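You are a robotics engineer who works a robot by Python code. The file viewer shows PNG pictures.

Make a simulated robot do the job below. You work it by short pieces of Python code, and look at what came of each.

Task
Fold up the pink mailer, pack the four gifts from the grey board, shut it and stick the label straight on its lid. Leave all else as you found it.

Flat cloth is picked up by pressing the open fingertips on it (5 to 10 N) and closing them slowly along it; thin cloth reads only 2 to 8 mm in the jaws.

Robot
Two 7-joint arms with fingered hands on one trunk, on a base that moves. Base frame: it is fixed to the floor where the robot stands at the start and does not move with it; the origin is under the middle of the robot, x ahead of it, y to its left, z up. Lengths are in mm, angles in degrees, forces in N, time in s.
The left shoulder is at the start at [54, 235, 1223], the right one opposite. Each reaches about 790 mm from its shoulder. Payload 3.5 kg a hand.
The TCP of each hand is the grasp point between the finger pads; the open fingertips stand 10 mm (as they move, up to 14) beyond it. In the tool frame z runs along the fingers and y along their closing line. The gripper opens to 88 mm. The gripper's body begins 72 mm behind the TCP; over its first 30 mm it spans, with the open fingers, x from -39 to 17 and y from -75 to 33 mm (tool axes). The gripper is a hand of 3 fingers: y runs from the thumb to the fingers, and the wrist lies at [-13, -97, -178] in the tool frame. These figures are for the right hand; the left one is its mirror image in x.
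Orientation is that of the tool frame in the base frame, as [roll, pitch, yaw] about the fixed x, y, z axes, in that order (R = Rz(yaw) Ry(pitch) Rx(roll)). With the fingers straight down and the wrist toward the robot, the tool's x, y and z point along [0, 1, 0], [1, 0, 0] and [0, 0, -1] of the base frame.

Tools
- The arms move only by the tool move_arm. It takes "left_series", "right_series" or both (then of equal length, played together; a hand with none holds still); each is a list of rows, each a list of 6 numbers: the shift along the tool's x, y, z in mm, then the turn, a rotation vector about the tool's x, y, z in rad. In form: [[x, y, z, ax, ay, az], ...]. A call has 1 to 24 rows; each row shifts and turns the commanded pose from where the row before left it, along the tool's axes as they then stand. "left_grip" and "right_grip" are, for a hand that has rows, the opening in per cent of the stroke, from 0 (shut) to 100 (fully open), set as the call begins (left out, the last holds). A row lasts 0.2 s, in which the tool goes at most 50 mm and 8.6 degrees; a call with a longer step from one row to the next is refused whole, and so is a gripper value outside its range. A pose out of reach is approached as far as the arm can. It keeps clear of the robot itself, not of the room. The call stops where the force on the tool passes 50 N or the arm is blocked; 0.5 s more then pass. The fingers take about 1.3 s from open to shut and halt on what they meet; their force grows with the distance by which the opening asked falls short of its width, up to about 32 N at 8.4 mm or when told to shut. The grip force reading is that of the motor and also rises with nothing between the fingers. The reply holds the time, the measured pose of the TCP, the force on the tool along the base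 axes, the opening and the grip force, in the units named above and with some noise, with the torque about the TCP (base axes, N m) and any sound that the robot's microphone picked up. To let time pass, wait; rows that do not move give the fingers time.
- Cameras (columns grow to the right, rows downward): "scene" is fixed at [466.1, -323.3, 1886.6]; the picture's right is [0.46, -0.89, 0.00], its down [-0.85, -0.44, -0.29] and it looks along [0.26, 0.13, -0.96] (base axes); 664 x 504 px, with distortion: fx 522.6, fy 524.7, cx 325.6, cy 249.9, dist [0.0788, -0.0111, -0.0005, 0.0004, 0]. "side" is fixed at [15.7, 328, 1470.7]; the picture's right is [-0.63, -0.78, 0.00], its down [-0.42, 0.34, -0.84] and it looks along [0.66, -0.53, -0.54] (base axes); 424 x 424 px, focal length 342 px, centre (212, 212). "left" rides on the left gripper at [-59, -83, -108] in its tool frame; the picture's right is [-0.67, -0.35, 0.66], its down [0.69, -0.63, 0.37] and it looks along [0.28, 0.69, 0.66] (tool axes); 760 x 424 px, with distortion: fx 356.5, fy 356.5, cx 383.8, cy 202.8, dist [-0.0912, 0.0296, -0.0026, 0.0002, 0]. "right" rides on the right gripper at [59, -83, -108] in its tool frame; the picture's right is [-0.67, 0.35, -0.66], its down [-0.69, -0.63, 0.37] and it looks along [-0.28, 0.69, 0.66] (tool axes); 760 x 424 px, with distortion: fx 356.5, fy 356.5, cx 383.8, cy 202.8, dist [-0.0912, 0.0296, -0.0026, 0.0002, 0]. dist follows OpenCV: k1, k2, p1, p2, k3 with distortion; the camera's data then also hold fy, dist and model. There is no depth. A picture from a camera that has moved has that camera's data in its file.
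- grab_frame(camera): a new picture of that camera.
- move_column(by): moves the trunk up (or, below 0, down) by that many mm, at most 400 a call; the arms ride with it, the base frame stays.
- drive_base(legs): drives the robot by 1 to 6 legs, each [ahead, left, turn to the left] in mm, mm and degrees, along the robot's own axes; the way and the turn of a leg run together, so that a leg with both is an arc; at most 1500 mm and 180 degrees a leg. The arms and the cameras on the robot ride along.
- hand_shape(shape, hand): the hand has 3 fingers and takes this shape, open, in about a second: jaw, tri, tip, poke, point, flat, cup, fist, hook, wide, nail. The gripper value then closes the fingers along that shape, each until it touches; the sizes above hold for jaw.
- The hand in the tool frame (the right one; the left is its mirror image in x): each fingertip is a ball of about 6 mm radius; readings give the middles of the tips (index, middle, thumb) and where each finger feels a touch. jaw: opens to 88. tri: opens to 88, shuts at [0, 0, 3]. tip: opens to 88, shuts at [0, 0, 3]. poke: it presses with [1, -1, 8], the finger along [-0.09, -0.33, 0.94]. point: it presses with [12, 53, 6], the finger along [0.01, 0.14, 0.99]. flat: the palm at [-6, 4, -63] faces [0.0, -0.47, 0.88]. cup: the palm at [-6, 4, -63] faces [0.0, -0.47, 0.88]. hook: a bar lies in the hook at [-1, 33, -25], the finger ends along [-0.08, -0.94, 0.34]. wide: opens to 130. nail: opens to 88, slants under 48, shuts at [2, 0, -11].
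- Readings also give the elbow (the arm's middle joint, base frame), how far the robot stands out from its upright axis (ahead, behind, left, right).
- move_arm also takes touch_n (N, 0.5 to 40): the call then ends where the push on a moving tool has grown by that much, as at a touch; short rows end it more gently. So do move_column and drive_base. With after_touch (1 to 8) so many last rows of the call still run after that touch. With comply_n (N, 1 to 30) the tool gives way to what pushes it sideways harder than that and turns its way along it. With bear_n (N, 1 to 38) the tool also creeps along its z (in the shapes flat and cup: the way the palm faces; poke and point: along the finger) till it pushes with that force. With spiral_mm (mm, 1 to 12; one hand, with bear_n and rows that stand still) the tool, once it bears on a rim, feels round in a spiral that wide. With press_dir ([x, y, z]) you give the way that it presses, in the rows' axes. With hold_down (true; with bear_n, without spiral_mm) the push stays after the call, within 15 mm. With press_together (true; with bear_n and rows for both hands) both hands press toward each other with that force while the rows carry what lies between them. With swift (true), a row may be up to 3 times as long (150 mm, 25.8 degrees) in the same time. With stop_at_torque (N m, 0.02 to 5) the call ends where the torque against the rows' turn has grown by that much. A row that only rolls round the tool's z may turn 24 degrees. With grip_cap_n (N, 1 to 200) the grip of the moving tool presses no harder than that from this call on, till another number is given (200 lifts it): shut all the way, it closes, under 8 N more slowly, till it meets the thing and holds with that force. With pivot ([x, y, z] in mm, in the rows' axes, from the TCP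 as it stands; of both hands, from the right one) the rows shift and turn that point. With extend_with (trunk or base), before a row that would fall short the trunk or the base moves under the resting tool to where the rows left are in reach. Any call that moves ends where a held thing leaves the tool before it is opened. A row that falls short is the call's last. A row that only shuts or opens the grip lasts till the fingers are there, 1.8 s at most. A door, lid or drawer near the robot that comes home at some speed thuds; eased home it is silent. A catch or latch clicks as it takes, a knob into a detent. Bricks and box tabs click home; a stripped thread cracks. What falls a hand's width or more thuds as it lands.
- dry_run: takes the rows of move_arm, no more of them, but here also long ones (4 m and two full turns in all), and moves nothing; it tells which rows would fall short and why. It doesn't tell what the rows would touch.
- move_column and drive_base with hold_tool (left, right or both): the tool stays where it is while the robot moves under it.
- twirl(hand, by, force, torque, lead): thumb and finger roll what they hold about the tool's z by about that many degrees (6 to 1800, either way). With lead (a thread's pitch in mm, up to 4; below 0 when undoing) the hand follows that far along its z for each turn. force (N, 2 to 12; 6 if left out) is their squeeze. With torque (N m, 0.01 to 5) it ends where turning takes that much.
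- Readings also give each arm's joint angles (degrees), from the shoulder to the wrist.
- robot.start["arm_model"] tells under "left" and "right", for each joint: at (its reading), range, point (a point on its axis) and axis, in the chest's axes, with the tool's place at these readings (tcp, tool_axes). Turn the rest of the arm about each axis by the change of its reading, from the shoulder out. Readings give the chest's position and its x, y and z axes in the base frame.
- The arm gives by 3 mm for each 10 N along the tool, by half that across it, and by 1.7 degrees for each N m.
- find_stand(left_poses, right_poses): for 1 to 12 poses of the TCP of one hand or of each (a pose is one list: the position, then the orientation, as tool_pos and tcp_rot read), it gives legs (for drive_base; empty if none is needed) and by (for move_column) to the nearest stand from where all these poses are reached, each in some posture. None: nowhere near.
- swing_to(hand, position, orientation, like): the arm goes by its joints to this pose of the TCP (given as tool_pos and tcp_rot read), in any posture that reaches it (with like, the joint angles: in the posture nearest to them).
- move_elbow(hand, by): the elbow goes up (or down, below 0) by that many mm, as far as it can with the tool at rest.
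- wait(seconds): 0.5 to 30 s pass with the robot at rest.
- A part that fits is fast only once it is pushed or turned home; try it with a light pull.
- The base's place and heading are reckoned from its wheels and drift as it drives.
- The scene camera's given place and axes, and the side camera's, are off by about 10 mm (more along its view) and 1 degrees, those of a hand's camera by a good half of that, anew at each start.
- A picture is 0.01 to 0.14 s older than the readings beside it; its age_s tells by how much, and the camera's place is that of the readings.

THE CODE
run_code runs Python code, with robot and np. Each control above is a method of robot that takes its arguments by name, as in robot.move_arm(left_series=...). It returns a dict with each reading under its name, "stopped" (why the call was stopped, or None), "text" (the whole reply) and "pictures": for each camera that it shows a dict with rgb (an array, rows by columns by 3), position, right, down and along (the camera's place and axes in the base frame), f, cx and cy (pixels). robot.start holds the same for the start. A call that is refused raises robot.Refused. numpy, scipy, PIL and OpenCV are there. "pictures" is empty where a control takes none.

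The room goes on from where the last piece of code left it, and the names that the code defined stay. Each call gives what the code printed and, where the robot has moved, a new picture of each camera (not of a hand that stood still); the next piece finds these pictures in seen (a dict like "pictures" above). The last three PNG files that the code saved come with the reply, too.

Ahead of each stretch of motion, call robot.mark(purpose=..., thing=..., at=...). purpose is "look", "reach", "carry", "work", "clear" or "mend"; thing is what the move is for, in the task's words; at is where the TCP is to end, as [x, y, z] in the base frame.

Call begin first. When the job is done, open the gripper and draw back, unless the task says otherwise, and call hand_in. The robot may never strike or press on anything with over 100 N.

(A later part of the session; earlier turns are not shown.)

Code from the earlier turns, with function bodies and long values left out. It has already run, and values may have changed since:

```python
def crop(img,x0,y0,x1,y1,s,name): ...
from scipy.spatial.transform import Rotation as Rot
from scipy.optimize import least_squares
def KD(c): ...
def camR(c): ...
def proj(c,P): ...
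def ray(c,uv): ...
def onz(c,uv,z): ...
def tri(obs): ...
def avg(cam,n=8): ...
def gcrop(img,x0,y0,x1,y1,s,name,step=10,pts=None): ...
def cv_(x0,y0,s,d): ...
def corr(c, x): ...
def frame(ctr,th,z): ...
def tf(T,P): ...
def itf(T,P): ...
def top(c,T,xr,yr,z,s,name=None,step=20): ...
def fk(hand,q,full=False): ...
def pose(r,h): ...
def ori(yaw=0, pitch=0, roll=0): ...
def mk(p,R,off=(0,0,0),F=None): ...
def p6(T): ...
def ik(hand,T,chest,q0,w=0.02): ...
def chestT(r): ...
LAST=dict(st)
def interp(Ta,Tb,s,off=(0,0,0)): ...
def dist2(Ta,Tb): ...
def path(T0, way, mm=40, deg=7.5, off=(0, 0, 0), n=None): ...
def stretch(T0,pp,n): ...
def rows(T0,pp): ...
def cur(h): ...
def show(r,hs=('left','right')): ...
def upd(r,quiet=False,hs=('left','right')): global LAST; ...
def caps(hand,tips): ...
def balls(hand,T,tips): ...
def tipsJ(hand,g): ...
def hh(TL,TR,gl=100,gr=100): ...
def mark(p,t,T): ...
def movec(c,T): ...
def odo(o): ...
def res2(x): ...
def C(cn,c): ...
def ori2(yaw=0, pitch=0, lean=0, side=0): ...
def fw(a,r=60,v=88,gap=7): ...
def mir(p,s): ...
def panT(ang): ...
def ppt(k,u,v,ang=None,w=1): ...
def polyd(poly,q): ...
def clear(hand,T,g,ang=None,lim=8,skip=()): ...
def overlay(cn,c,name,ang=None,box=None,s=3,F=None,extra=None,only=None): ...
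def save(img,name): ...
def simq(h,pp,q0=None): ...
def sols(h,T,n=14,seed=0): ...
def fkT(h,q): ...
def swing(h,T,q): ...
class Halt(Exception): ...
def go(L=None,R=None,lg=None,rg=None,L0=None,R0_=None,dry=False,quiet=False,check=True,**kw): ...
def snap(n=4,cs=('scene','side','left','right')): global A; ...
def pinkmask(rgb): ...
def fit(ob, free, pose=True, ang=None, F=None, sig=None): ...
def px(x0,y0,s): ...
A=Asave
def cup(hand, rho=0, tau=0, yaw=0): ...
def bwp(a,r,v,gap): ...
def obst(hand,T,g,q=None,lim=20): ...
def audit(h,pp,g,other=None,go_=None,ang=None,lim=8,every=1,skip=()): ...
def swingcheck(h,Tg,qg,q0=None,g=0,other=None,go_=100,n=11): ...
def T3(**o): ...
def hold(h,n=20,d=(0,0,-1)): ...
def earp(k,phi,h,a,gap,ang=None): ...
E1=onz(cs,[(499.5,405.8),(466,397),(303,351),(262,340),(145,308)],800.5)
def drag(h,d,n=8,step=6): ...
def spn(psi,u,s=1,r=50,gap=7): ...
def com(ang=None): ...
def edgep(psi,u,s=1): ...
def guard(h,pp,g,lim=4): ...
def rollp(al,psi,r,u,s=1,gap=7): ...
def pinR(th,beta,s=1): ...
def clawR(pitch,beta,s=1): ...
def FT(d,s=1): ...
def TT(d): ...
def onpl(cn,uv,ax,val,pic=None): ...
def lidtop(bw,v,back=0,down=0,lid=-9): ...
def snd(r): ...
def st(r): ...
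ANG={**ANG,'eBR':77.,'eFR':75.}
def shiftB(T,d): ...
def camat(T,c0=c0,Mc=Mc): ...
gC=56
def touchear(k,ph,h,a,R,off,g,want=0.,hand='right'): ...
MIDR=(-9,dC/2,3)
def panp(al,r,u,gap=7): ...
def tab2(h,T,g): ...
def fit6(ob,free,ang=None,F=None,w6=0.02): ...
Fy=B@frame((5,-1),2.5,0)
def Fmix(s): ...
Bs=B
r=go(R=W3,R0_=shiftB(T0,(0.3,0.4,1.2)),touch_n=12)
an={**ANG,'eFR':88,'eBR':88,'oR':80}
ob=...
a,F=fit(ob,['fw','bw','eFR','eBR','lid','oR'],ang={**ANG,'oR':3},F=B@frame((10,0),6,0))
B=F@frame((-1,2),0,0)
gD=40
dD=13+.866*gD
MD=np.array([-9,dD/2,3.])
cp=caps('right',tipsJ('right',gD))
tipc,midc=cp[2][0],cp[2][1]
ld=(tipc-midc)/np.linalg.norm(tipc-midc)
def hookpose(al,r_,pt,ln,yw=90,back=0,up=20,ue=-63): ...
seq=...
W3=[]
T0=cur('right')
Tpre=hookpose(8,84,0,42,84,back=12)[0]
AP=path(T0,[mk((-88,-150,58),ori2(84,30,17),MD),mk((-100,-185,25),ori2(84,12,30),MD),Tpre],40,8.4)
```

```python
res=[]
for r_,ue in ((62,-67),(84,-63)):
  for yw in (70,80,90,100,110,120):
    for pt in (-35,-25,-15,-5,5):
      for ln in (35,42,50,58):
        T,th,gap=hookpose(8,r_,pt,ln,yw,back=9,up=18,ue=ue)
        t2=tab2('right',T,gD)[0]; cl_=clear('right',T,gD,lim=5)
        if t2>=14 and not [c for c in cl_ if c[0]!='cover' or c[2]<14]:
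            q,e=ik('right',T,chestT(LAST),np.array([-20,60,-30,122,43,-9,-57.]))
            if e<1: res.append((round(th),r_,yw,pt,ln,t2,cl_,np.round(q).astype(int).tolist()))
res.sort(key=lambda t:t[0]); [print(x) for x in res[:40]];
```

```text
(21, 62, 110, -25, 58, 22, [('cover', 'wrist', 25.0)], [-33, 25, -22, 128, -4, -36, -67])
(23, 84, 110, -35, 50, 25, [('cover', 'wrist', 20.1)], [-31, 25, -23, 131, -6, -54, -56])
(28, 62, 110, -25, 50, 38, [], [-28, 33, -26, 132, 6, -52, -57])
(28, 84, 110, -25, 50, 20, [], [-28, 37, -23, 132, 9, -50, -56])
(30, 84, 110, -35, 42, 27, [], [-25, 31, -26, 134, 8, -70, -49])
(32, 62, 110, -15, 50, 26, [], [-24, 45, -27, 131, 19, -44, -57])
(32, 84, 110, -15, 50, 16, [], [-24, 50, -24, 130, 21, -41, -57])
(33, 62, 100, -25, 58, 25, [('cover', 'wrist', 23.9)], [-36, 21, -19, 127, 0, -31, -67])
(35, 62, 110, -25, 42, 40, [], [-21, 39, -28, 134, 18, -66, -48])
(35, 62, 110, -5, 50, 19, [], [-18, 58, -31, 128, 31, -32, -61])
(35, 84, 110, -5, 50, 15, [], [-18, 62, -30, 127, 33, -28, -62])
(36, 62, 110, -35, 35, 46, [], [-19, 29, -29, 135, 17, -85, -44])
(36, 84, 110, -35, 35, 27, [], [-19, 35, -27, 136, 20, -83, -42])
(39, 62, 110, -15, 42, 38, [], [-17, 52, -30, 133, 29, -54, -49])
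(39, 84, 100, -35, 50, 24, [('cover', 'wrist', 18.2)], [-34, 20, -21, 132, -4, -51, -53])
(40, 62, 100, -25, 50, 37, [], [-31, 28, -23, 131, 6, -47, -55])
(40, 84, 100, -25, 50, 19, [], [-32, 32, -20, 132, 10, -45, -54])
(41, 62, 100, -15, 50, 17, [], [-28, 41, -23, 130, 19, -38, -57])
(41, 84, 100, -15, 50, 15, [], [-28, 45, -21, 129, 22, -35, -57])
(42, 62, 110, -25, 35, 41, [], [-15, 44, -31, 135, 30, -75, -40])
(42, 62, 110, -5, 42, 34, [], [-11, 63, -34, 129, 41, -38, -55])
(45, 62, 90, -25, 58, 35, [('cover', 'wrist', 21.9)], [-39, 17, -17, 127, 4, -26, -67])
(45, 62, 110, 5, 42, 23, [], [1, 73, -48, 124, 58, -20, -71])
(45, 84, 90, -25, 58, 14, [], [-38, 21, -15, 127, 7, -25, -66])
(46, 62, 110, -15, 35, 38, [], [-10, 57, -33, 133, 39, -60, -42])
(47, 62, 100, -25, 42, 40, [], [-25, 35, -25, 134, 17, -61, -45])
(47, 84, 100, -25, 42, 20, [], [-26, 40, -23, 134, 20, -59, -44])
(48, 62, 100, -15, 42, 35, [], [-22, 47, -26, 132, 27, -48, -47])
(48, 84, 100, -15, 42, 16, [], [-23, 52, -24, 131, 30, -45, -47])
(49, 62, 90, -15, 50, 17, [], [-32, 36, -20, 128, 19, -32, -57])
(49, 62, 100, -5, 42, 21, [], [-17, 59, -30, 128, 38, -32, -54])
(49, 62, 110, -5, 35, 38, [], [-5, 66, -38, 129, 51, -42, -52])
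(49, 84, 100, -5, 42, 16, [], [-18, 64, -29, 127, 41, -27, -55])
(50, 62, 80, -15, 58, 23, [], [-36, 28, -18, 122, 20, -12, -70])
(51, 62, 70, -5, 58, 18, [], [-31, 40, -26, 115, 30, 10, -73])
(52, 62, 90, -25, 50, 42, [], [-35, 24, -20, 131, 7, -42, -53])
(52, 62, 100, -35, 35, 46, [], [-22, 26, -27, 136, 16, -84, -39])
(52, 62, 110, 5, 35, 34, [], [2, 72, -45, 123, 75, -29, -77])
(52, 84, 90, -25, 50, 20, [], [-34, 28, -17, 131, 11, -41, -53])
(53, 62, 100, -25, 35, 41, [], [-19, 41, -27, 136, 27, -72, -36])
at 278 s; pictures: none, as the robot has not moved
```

```python
seq=[(8,-5,47,110),(14,-4,47,110),(21,-1,46,110),(29,3,45,110),(37,8,43,109),(45,13,40,108),(53,18,36,106),(60,23,31,104),(67,28,26,101),(73,33,20,98),(78,37,14,95),(82,41,8,92)]
W3=[]
for i,(al,pt,ln,yw) in enumerate(seq):
    T,th,gap=hookpose(al,63,pt,ln,yw,up=18,ue=-67,back=-0.8); W3.append(T)
    print(al,round(th),round(gap,1),np.round(itf(B,tf(T,MD))),clear('right',T,gD,{**ANG,'oR':al,'eFR':max(77,al),'eBR':max(77,al)},lim=5),tab2('right',T,gD))
Tpre=hookpose(8,63,-5,47,110,back=10,up=18,ue=-67)[0]
AP=path(T0,[mk((-85,-142,60),ori2(90,30,17),MD),mk((-98,-166,26),ori2(101,11,33),MD),Tpre],40,8.4)
print()
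for i,(T,q) in enumerate(zip(AP+W3,simq('right',AP+W3))): print(np.round(itf(B,tf(T,MD))),clear('right',T,gD,lim=8) if i<len(AP) else '',tab2('right',T,gD),q[0],q[1])
print([np.round(dist2(a_,b_),1).tolist() for a_,b_ in zip([T0]+AP+W3,AP+W3)])
go(R=AP+W3,dry=True);
```

```text
8 38 15.2 [ -58. -180.   -4.] [('oR', 'midD', -0.7), ('sR', 'midD', 2.8), ('iR', 'thD', -2.6)] (33, 'cam')
14 40 16.0 [ -58. -179.    2.] [('oR', 'midD', -0.7), ('sR', 'midD', 3.1), ('iR', 'thD', 2.0)] (39, 'cam')
21 43 17.0 [ -58. -176.    9.] [('oR', 'midD', -0.7), ('sR', 'midD', 3.5)] (42, 'thD')
29 45 17.7 [ -58. -172.   17.] [('oR', 'midD', -0.7), ('sR', 'midD', 4.0)] (48, 'thD')
37 47 17.9 [ -59. -167.   23.] [('oR', 'midD', -0.8), ('sR', 'midD', 4.6)] (53, 'cam')
45 48 17.5 [ -60. -160.   29.] [('oR', 'midD', -0.8), ('sR', 'midD', 4.6)] (55, 'cam')
53 48 16.2 [ -61. -152.   34.] [('oR', 'midD', -0.9), ('sR', 'midD', 4.2)] (53, 'cam')
60 47 14.3 [ -62. -145.   37.] [('oR', 'midD', -1.0), ('sR', 'midD', 3.8)] (49, 'cam')
67 44 11.9 [ -64. -137.   40.] [('oR', 'midD', -1.0), ('sR', 'midD', 3.4)] (42, 'cam')
73 38 9.4 [ -66. -129.   42.] [('oR', 'midD', -1.0), ('sR', 'midD', 3.0), ('iR', 'midP', 2.9)] (34, 'cam')
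78 21 7.5 [ -66. -124.   44.] [('oR', 'midD', -0.9), ('sR', 'midP', 1.4), ('iR', 'midP', 0.9)] (28, 'cam')
82 -47 3.5 [ -62. -120.   45.] [('oR', 'midD', -0.5), ('sR', 'midP', 0.9), ('iR', 'midP', 0.2)] (23, 'cam')

[ -71. -135.   62.] [] (44, 'cam') [44, 80, -98, 113, 14, 43, -9] 0.0
[ -85. -142.   60.] [] (56, 'cam') [45, 84, -99, 119, 14, 34, -9] 0.0
[ -88. -148.   52.] [] (56, 'cam') [43, 85, -97, 122, 16, 26, -12] 0.0
[ -92. -154.   43.] [] (56, 'cam') [39, 86, -93, 125, 18, 17, -16] 0.0
[ -95. -160.   35.] [] (55, 'cam') [32, 87, -86, 128, 20, 8, -20] 0.0
[ -98. -166.   26.] [] (54, 'cam') [23, 87, -77, 130, 18, -1, -20] 0.0
[ -90. -170.   16.] [] (48, 'cam') [15, 84, -68, 130, 15, -9, -19] 0.0
[ -81. -173.    7.] [('oR', 'midD', 7.4)] (41, 'cam') [10, 81, -63, 131, 10, -17, -17] 0.0
[ -73. -177.   -3.] [('oR', 'midD', 6.7)] (33, 'cam') [7, 77, -60, 130, 6, -24, -16] 0.0
[ -64. -181.  -13.] [] (24, 'cam') [4, 74, -58, 129, 2, -30, -16] 0.0
[ -58. -180.   -4.]  (33, 'cam') [6, 75, -59, 130, 4, -31, -16] 0.0
[ -58. -179.    2.]  (39, 'cam') [7, 76, -59, 131, 5, -30, -16] 0.0
[ -58. -176.    9.]  (42, 'thD') [11, 79, -62, 131, 8, -25, -18] 0.0
[ -58. -172.   17.]  (48, 'thD') [17, 81, -66, 130, 12, -18, -21] 0.0
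[ -59. -167.   23.]  (53, 'cam') [26, 84, -75, 129, 16, -9, -24] 0.0
[ -60. -160.   29.]  (55, 'cam') [40, 85, -90, 126, 16, 1, -23] 0.0
[ -61. -152.   34.]  (53, 'cam') [50, 83, -100, 122, 13, 11, -18] 0.0
[ -62. -145.   37.]  (49, 'cam') [55, 81, -106, 118, 9, 22, -13] 0.0
[ -64. -137.   40.]  (42, 'cam') [56, 79, -107, 114, 8, 32, -10] 0.0
[ -66. -129.   42.]  (34, 'cam') [55, 76, -107, 109, 8, 41, -8] 0.0
[ -66. -124.   44.]  (28, 'cam') [54, 74, -107, 106, 8, 48, -6] 0.0
[ -62. -120.   45.]  (23, 'cam') [52, 71, -107, 102, 9, 54, -4] 0.0
[[15.5, 8.0], [15.5, 8.0], [9.7, 7.0], [9.7, 7.0], [9.7, 7.0], [9.7, 7.0], [11.9, 6.4], [11.9, 6.4], [11.9, 6.4], [11.9, 6.4], [10.8, 0.0], [6.4, 1.0], [6.7, 3.5], [7.6, 4.4], [7.4, 6.1], [7.8, 6.7], [8.5, 7.5], [8.4, 8.2], [9.2, 8.4], [8.9, 8.9], [7.3, 8.1], [5.2, 8.0]]
every row is in reach
right fingertips at the last pose, as now bent (base frame): [[574.0, -512.0, 845.0], [589.0, -509.0, 847.0], [591.0, -557.0, 806.0]]
at 278 s; pictures: scene, side
```

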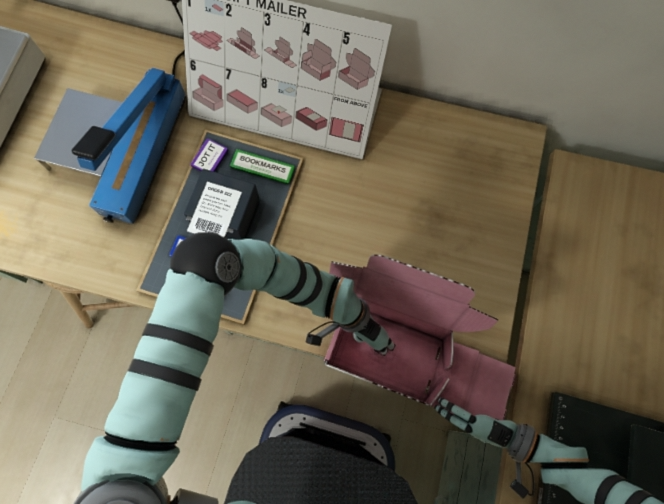

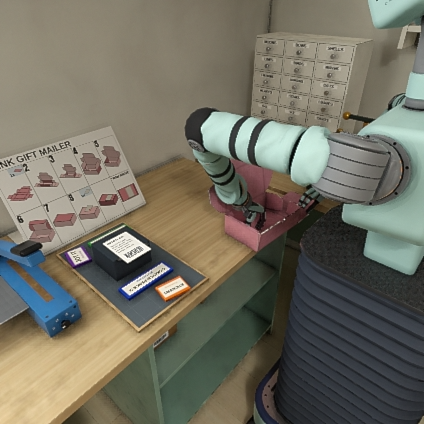

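```python
def settle(T,g,ang,keys,n,want=-0.8,hand='right'):
    for i in range(5):
        c=min(x[2] for x in clear(hand,T,g,ang,lim=999) if x[0] in keys)
        if c>=want-0.1: break
        T=shiftB(T,-np.array(n)*(want-c))
    return T
seq=[(8,-5,47,110,0),(14,-4,48,110,0),(21,-1,49,110,0),(29,4,49,109,0),(37,10,48,107,0),(45,16,46,104,0),(53,21,43,100,0),(60,25,39,96,0),(67,29,34,92,0),(73,32,28,90,1),(78,35,21,90,7),(82,38,14,90,17)]
W3=[]
for i,(al,pt,ln,yw,du) in enumerate(seq):
    T,th,gap=hookpose(al,63+du*0.5,pt,ln,yw,up=18,ue=-67+du,back=-0.8); a_=np.radians(al); an={**ANG,'oR':al,'eFR':max(77,al),'eBR':max(77,al)}
    if du>0: T=settle(T,gD,an,('oR','sR','iR'),(0,np.sin(a_),np.cos(a_)))
    W3.append(T)
    print(al,round(th),round(gap,1),np.round(itf(B,tf(T,MD))),clear('right',T,gD,an,lim=5),tab2('right',T,gD))
print([np.round(dist2(a_,b_),1).tolist() for a_,b_ in zip([AP[-1]]+W3,W3)])
print([q[0] for q in simq('right',AP+W3)[len(AP):]])
```

```text
8 38 15.2 [ -58. -180.   -4.] [('oR', 'midD', -0.7), ('sR', 'midD', 2.8), ('iR', 'thD', -2.6)] (33, 'cam')
14 39 15.9 [ -58. -179.    3.] [('oR', 'midD', -0.7), ('sR', 'midD', 3.1), ('iR', 'thD', 2.2)] (37, 'cam')
21 41 16.6 [ -58. -176.   10.] [('oR', 'midD', -0.7), ('sR', 'midD', 3.4)] (40, 'cam')
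29 42 17.2 [ -58. -172.   17.] [('oR', 'midD', -0.7), ('sR', 'midD', 3.9)] (42, 'cam')
37 43 17.3 [ -58. -166.   24.] [('oR', 'midD', -0.7), ('sR', 'midD', 4.4)] (40, 'cam')
45 42 16.7 [ -58. -159.   30.] [('oR', 'midD', -0.7), ('sR', 'midD', 4.6)] (35, 'cam')
53 41 15.4 [ -59. -152.   35.] [('oR', 'midD', -0.8), ('sR', 'midD', 4.2)] (28, 'cam')
60 38 13.8 [ -60. -144.   38.] [('oR', 'midD', -0.8), ('sR', 'midD', 3.8)] (23, 'cam')
67 33 11.7 [ -61. -137.   41.] [('oR', 'midD', -0.8), ('sR', 'midD', 3.4)] (17, 'cam')
73 26 9.8 [ -61. -131.   43.] [('oR', 'midD', -0.9), ('sR', 'midD', 2.4), ('iR', 'midP', 3.5)] (18, 'cam')
78 16 8.0 [ -56. -128.   47.] [('oR', 'midD', 1.4), ('sR', 'midD', 1.0), ('iR', 'midP', -0.9)] (24, 'cam')
82 -9 6.1 [ -46. -122.   53.] [('oR', 'midD', 0.2), ('sR', 'midD', 0.8), ('iR', 'midP', -0.8)] (31, 'cam')
[[10.8, 0.0], [6.5, 1.1], [7.0, 2.8], [7.3, 5.1], [7.3, 6.7], [7.9, 7.4], [8.6, 7.5], [8.3, 7.2], [9.0, 7.7], [7.1, 7.0], [6.0, 7.6], [12.3, 7.6]]
[[6, 75, -59, 130, 4, -31, -16], [6, 76, -58, 131, 3, -30, -16], [6, 77, -58, 131, 3, -25, -17], [10, 80, -60, 130, 4, -16, -19], [15, 82, -65, 127, 4, -5, -20], [20, 83, -70, 124, 3, 6, -19], [22, 82, -72, 120, 2, 15, -18], [23, 80, -73, 118, 2, 22, -16], [24, 79, -74, 115, 3, 29, -14], [27, 78, -77, 113, 2, 33, -9], [33, 77, -81, 110, -1, 39, -1], [37, 75, -85, 106, -2, 45, 7]]
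at 278 s; pictures: none, as the robot has not moved
```

```python
mark('work','floor of the mailer (held down)',cur('left'))
r=hold('left',32)
mark('mend','right side wall of the mailer',AP[-1])
r=go(R=AP,rg=gD,quiet=True); st(r)
mark('work','right side wall of the mailer',W3[-1])
r=go(R=W3[:7],R0_=AP[-1]); snd(r)
snap(4)
an={**ANG,'eFR':84,'eBR':84,'oR':53}
overlay('scene',A['scene'],'a.png',ang=an,box=(310,245,530,450),s=6)
overlay('right',A['right'],'c.png',ang=an,s=2,only=['floor','fw','oR','iR','sR'])
```

```text
t 278.6 stopped None
left tcpB [ 5.1 33.4 11.9] F [-0.7  2.8 28.5] w 25.6 ff 0.1 tipsB [[-2.4, 15.9, 9.0], [11.5, 14.8, 8.7], [7.4, 53.9, 10.1]] q [96.0, 25.0, -126.0, 90.0, -6.0, 14.0, 77.0] elb [567.0, -106.0, 1218.0]
  > left_mean force: [-0.35, 1.91, 26.67]
  > left_still pressing with: 32
  > left_touch: [[-8.3, 18.8, 10.4], [7.4, 15.7, 9.8], [-3.5, -23.1, 9.6]]
  > right_mean force: [0.17, 0.3, -0.09]
  > left joints allow a turn about the tool's z of: [130.0, -150.0]
L w 25.1 ff 0.0 F [0.3, 3.4, 31.4] | R tcp [ -68.4 -206.8  -11. ] F [-0.1, 0.2, -1.0] w 34.0 ff 0.0 None
SOUND: []
t 282.9 stopped None
right tcpB [ -59.8 -177.4   25.5] F [-1.6 -3.  -1.3] w 33.4 ff 0.1 tipsB [[-69.7, -155.4, 23.0], [-59.1, -154.4, 33.6], [-49.9, -198.9, 19.9]] q [29.0, 83.0, -80.0, 121.0, 17.0, 15.0, -31.0] elb [475.0, -909.0, 1156.0]
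  > left_still pressing with: 32
  > left_touch: [[-7.6, 18.6, 9.5], [6.0, 18.1, 9.9], [-1.4, -20.7, 10.6]]
  > right_touch: [-, [-13.7, 25.6, 3.8], -]
  > right joints allow a turn about the tool's z of: [200.0, -60.0]
SOUND: []
at 283 s; pictures: scene, right, side, a.png, c.png
```

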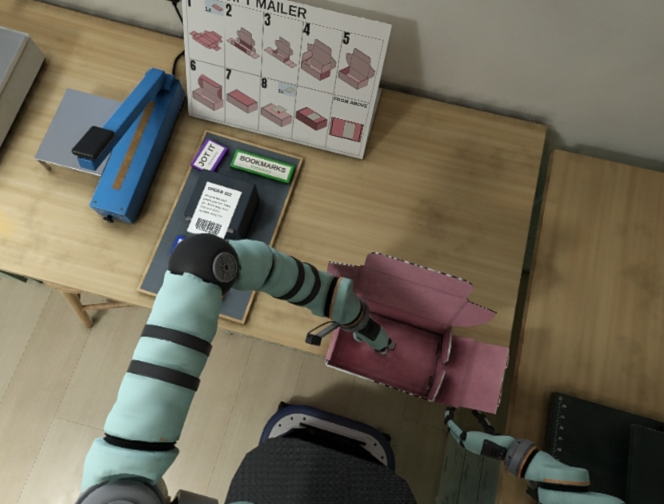

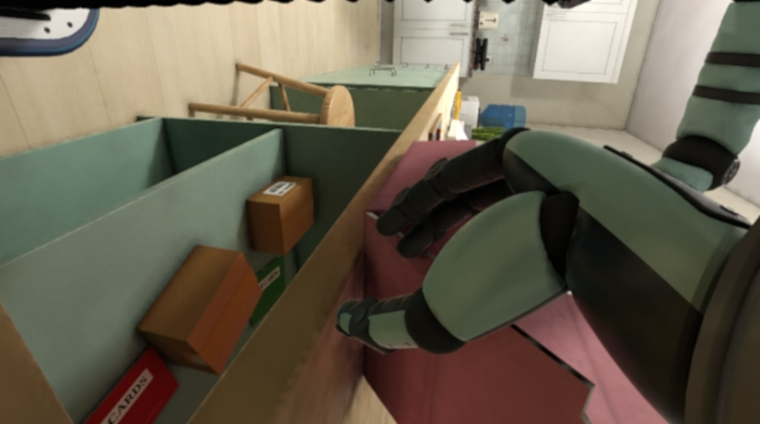

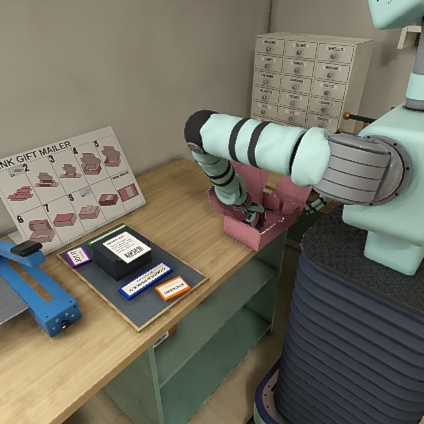

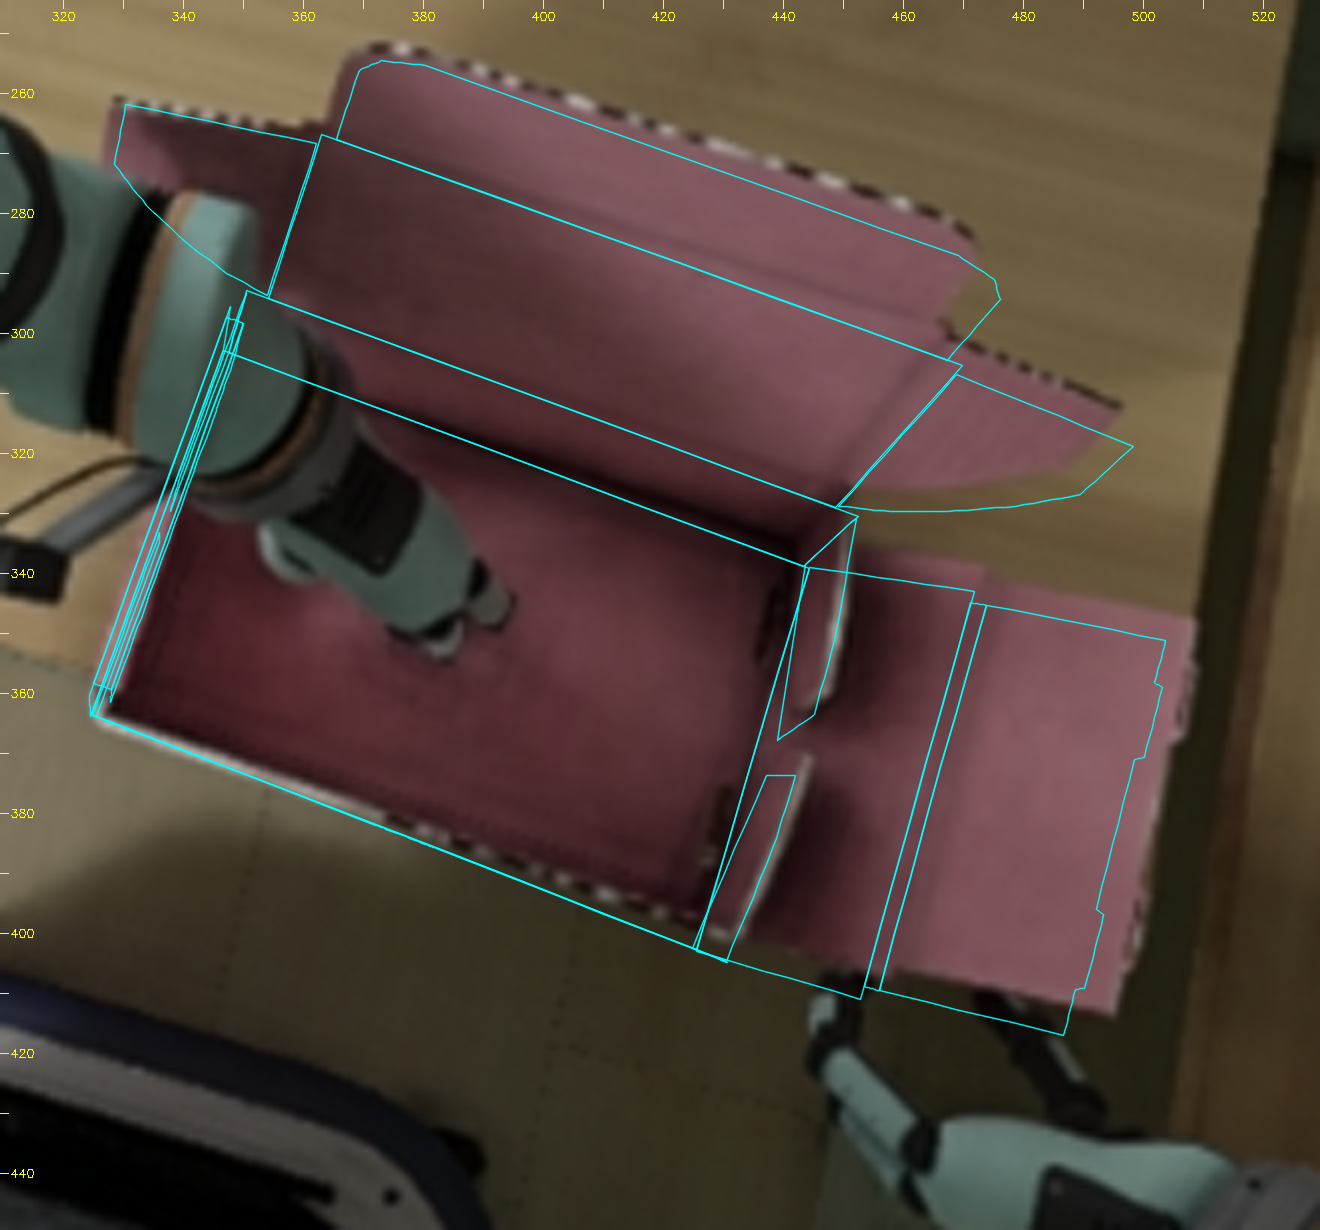

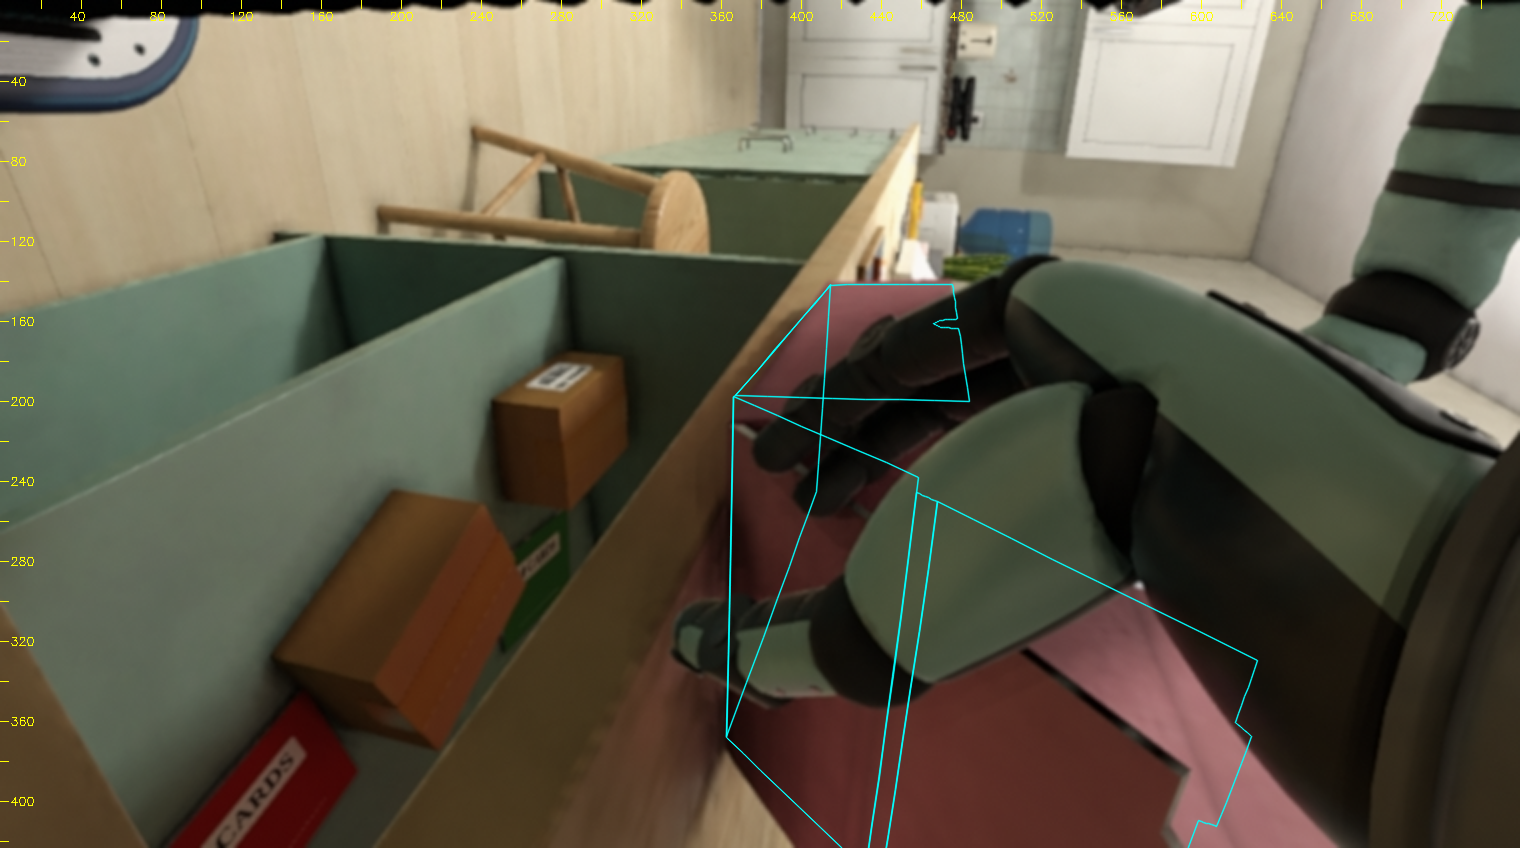

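```python
snap(6)
ob=[('scene','fw',(-135.3,105,1),(326,364)),('scene','fw',(-135.3,-105,1),(430.5,400.5)),('scene','iR',(60.5,-251,2),(508.5,347.5)),('scene','iR',(-60.5,-251,2),(495,413.5)),
    ('scene','oR',(67,-177,2),(473.5,339)),('scene','wL',(236,157,1),(328.5,261)),('scene','wR',(236,-157,1),(496.5,312)),
    ('scene','floor',(21,-101.5,2),(436.5,355)),('scene','floor',(49,-101.5,2),(439.5,342.5)),('scene','floor',(-21,-101.5,2),(430.5,375.5)),
    ('right','oR',(-67,-107,0),(366,212)),('right','iR',(-60.5,-251,0),(593,386)),('right','oR',(67,-107,0),(362,374))]
a,F=fit(ob,['fw','bw','lid','oR'],ang={**ANG,'oR':44},F=B@frame((4,0),2,0))
F=F@frame((0,1.5),0,0)
overlay('right',A['right'],'c.png',ang=a,F=F,box=(330,130,630,424),s=4,only=['floor','fw','oR','iR','sR'])
overlay('left',A['left'],'b.png',ang={**a,'eFR':84,'eBR':82},F=F,box=(100,0,460,220),s=4,only=['floor','fw','oR','iR','sR','eFR','eBR'])
T0=cur('right'); tp=np.array(LAST['right_fingertips'][1]); tc=np.array(LAST['right_touch'][1]); print(tp,tc)
Pp=panT(a)['oR']; print('tip in panel',np.round(itf(F@Pp,tf(T0,tp)),1),'touch',np.round(itf(F@Pp,tf(T0,tc)),1))
```

```text
shift [ 0.9  1.3 -0.1] {'fw': np.float64(84.5), 'bw': np.float64(94.7), 'lid': np.float64(-24.2), 'oR': np.float64(45.4)} res [[-0.3, -0.3], [2.0, 0.5], [0.2, 0.3], [-0.6, -0.1], [0.3, -0.0], [-0.0, -0.1], [-0.0, 0.1], [-0.8, 0.1], [-0.3, -0.6], [-0.0, -0.2], [-0.9, -0.1], [0.1, 0.2], [0.4, -0.2]]
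[-10.   22.1   2.6] [-13.7  25.6   3.8]
tip in panel [ -69.2 -163.9  -10.3] touch [ -66.9 -162.4   -5.8]
at 283 s; pictures: c.png, b.png
```

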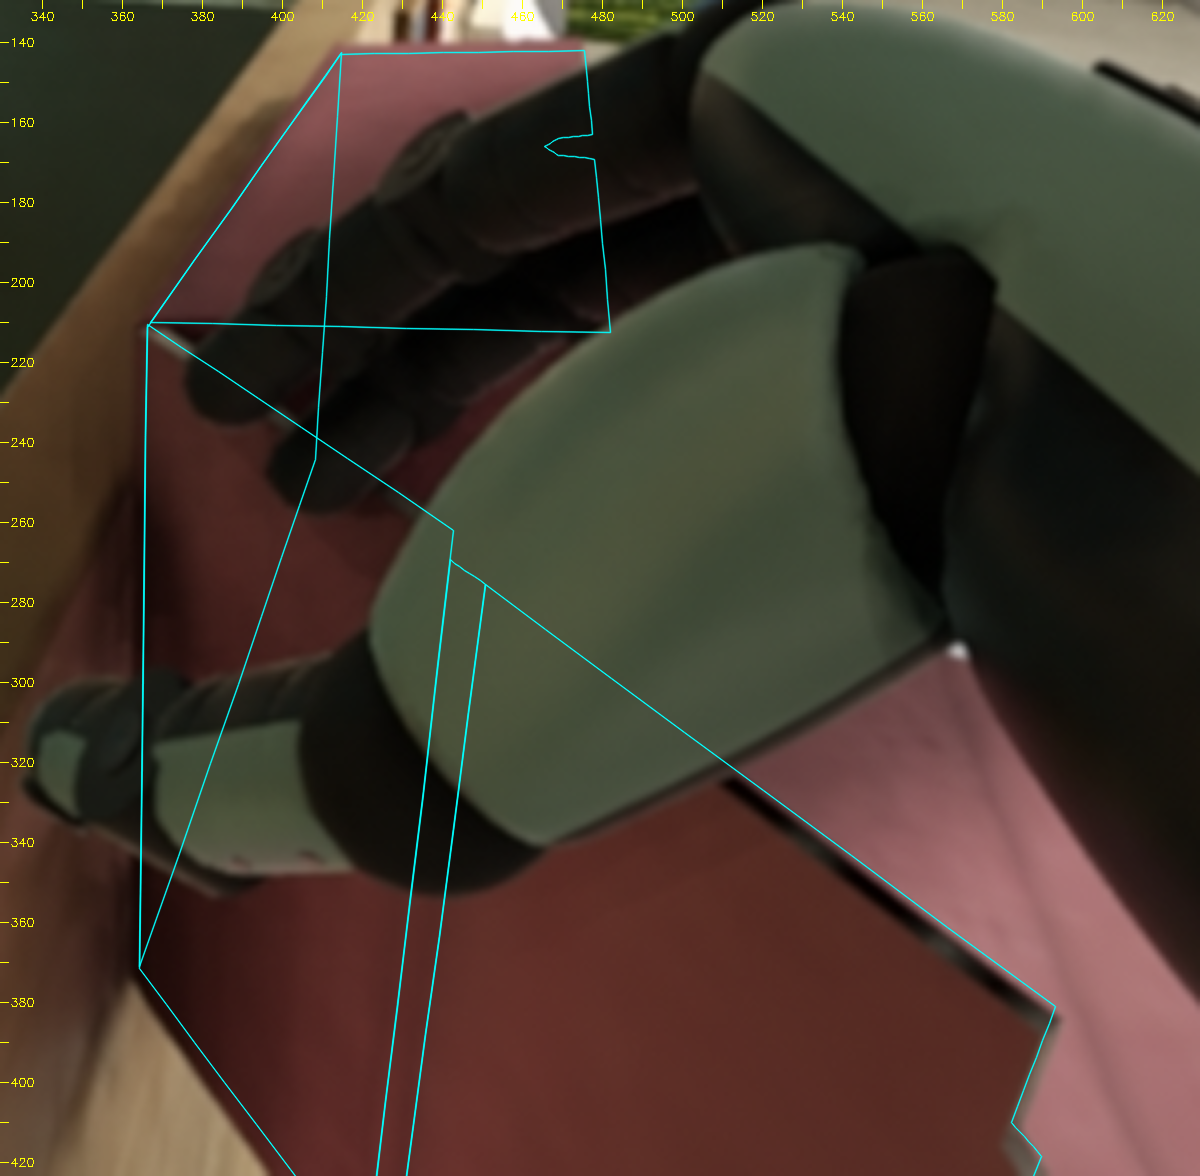

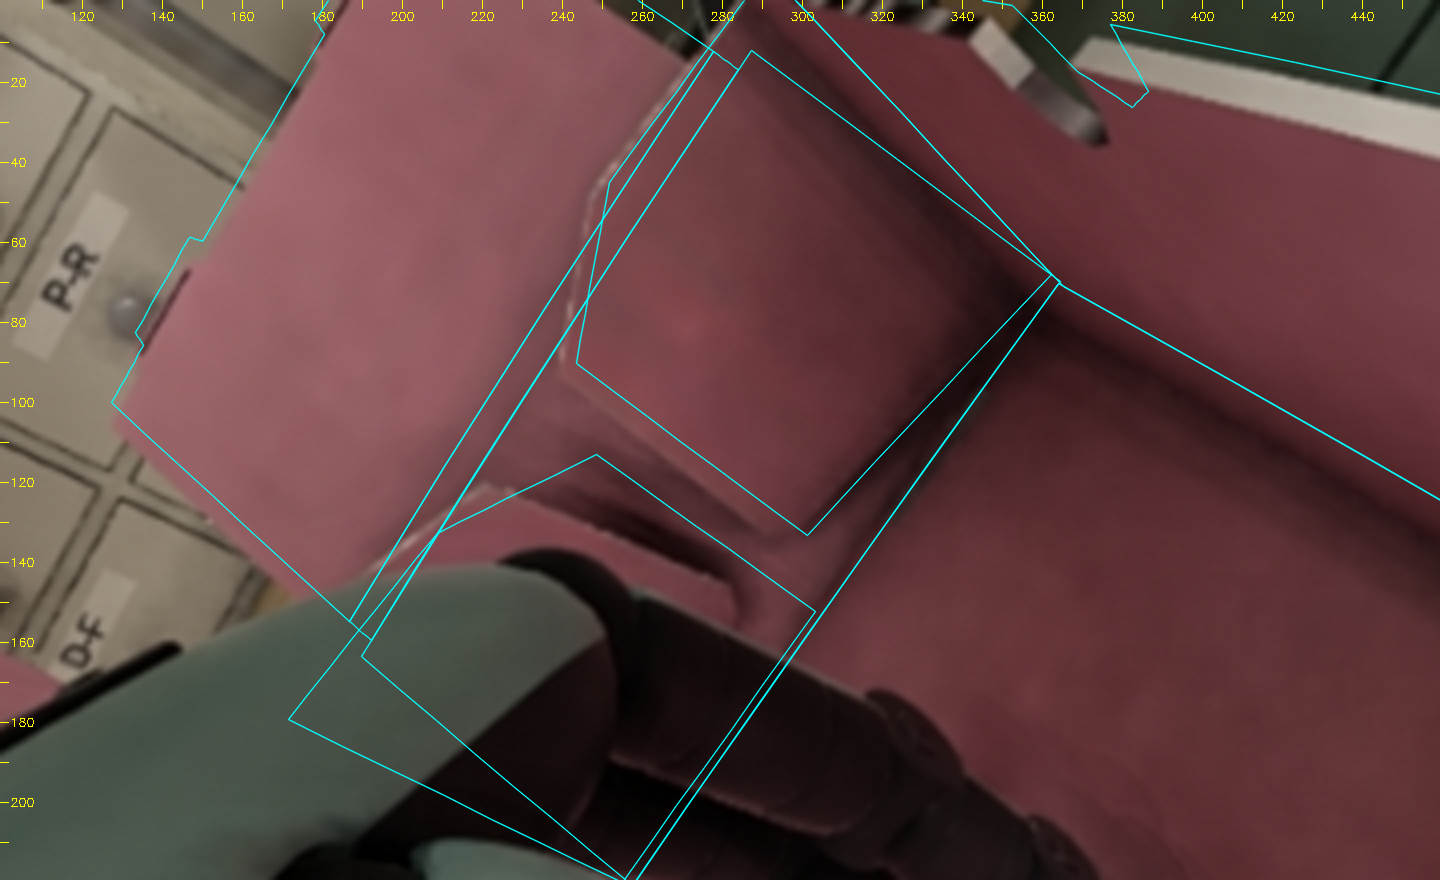

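```python
B=F; ANG.update(fw=84.5,bw=83.5,lid=-4,oR=45.4,eFR=82,eBR=82)
def ptool(T): 
    R=B[:3,:3].T@T[:3,:3]; return R
# present orientation in terms of yaw,pitch,lean
def ypl(T):
    R=ptool(T); s=least_squares(lambda x:Rot.from_matrix(ori2(*x).T@R).as_rotvec(),[95,20,30]); return s.x.round(1)
print(ypl(T0))
TP=tp.copy()
seq=[(52,57,-69,11.3,99,22,43),(60,57,-68.7,11.3,101,23,42),(68,57,-68.3,11.3,103,25,40),(76,57,-67.8,11.3,105,28,37),(83,57,-67.3,11.3,106,31,33),(89,57,-66.5,11.3,107,35,28),
     (84,58,-62,11.5,106,39,22),(80,60,-53,12,102,42,16),(80,64,-39,12,97,44,10),(82,66,-22,12,93,45,4)]
W4=[mk(panp(al,r_,u,gp),ori2(yw,pt,ln),TP) for al,r_,u,gp,yw,pt,ln in seq]
for T,s,q in zip(W4,seq,simq('right',W4)): print(s[0],np.round(itf(B,tf(T,TP))),clear('right',T,gD,{**ANG,'oR':s[0],'eFR':max(82,s[0]),'eBR':max(82,s[0])},lim=7),tab2('right',T,gD),q[0])
print([np.round(dist2(a_,b_),1).tolist() for a_,b_ in zip([T0]+W4,W4)])
```

```text
[98.8 19.5 42.7]
52 [ -69. -151.   39.] [('oR', 'midD', 2.6)] (28, 'cam') [31, 83, -82, 120, 14, 19, -30]
60 [ -69. -145.   45.] [('oR', 'midD', 2.6)] (37, 'cam') [38, 83, -87, 121, 11, 19, -26]
68 [ -68. -139.   50.] [('oR', 'midD', 2.7)] (45, 'cam') [46, 82, -95, 120, 7, 21, -19]
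76 [ -68. -132.   54.] [('oR', 'midD', 2.8)] (50, 'cam') [54, 81, -101, 118, 2, 26, -12]
83 [ -67. -125.   56.] [('oR', 'midD', 2.7)] (51, 'cam') [59, 78, -105, 115, -2, 33, -7]
89 [ -67. -119.   58.] [('fw', 'midD', 6.1), ('eFR', 'midD', 5.4), ('oR', 'midD', 2.6)] (49, 'cam') [62, 75, -108, 110, -5, 42, -3]
84 [ -62. -124.   57.] [('oR', 'midD', 2.7), ('sR', 'midD', 4.4), ('iR', 'midD', 5.2)] (41, 'cam') [62, 72, -109, 103, -7, 54, -2]
80 [ -53. -129.   58.] [('oR', 'midD', 3.1), ('sR', 'midD', 3.8), ('iR', 'midP', 2.7)] (33, 'cam') [60, 70, -108, 97, -5, 62, -2]
80 [ -39. -130.   62.] [('oR', 'midD', 3.0), ('sR', 'midD', 3.6), ('iR', 'midP', 4.0)] (33, 'cam') [58, 69, -107, 94, -1, 67, 1]
82 [ -22. -128.   65.] [('oR', 'midD', 3.0), ('sR', 'midD', 3.5), ('iR', 'midD', 4.2)] (37, 'cam') [58, 67, -107, 91, 2, 68, 5]
[[6.4, 2.5], [8.3, 2.5], [8.2, 3.7], [8.2, 5.1], [7.2, 5.7], [6.5, 7.3], [5.8, 8.2], [7.5, 8.3], [11.4, 8.3], [14.8, 7.4]]
at 283 s; pictures: none, as the robot has not moved
```

```python
mark('work','right side wall of the mailer',W4[-1])
r=go(R=W4,R0_=shiftB(T0,(0.2,0.4,0.3))); snd(r)
snap(6)
an={**ANG,'eFR':89,'eBR':89,'oR':82}
overlay('scene',A['scene'],'a.png',ang=an,box=(310,245,530,450),s=6)
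overlay('right',A['right'],'c.png',ang=an,s=2,only=['floor','fw','oR','iR','sR'])
overlay('left',A['left'],'b.png',ang=an,box=(100,0,460,220),s=4,only=['floor','fw','oR','iR','sR','eFR','eBR'])
```

```text
t 286.3 stopped None
right tcpB [ -27.7 -145.3   50.8] F [ 0.5 -0.3  0.4] w 34.1 ff 0.0 tipsB [[-34.6, -126.5, 64.6], [-21.4, -125.3, 65.1], [-26.1, -160.5, 32.0]] q [58.0, 67.0, -107.0, 91.0, 2.0, 68.0, 5.0] elb [570.0, -841.0, 1145.0]
  > left_still pressing with: 32
  > left_touch: [[-7.7, 17.8, 10.0], [6.6, 16.9, 9.3], [-3.0, -20.9, 10.2]]
  > right_touch: [-, [-10.2, 40.0, -1.0], -]
  > right joints allow a turn about the tool's z of: [130.0, -200.0]
SOUND: []
at 286 s; pictures: scene, right, side, a.png, c.png, b.png
```

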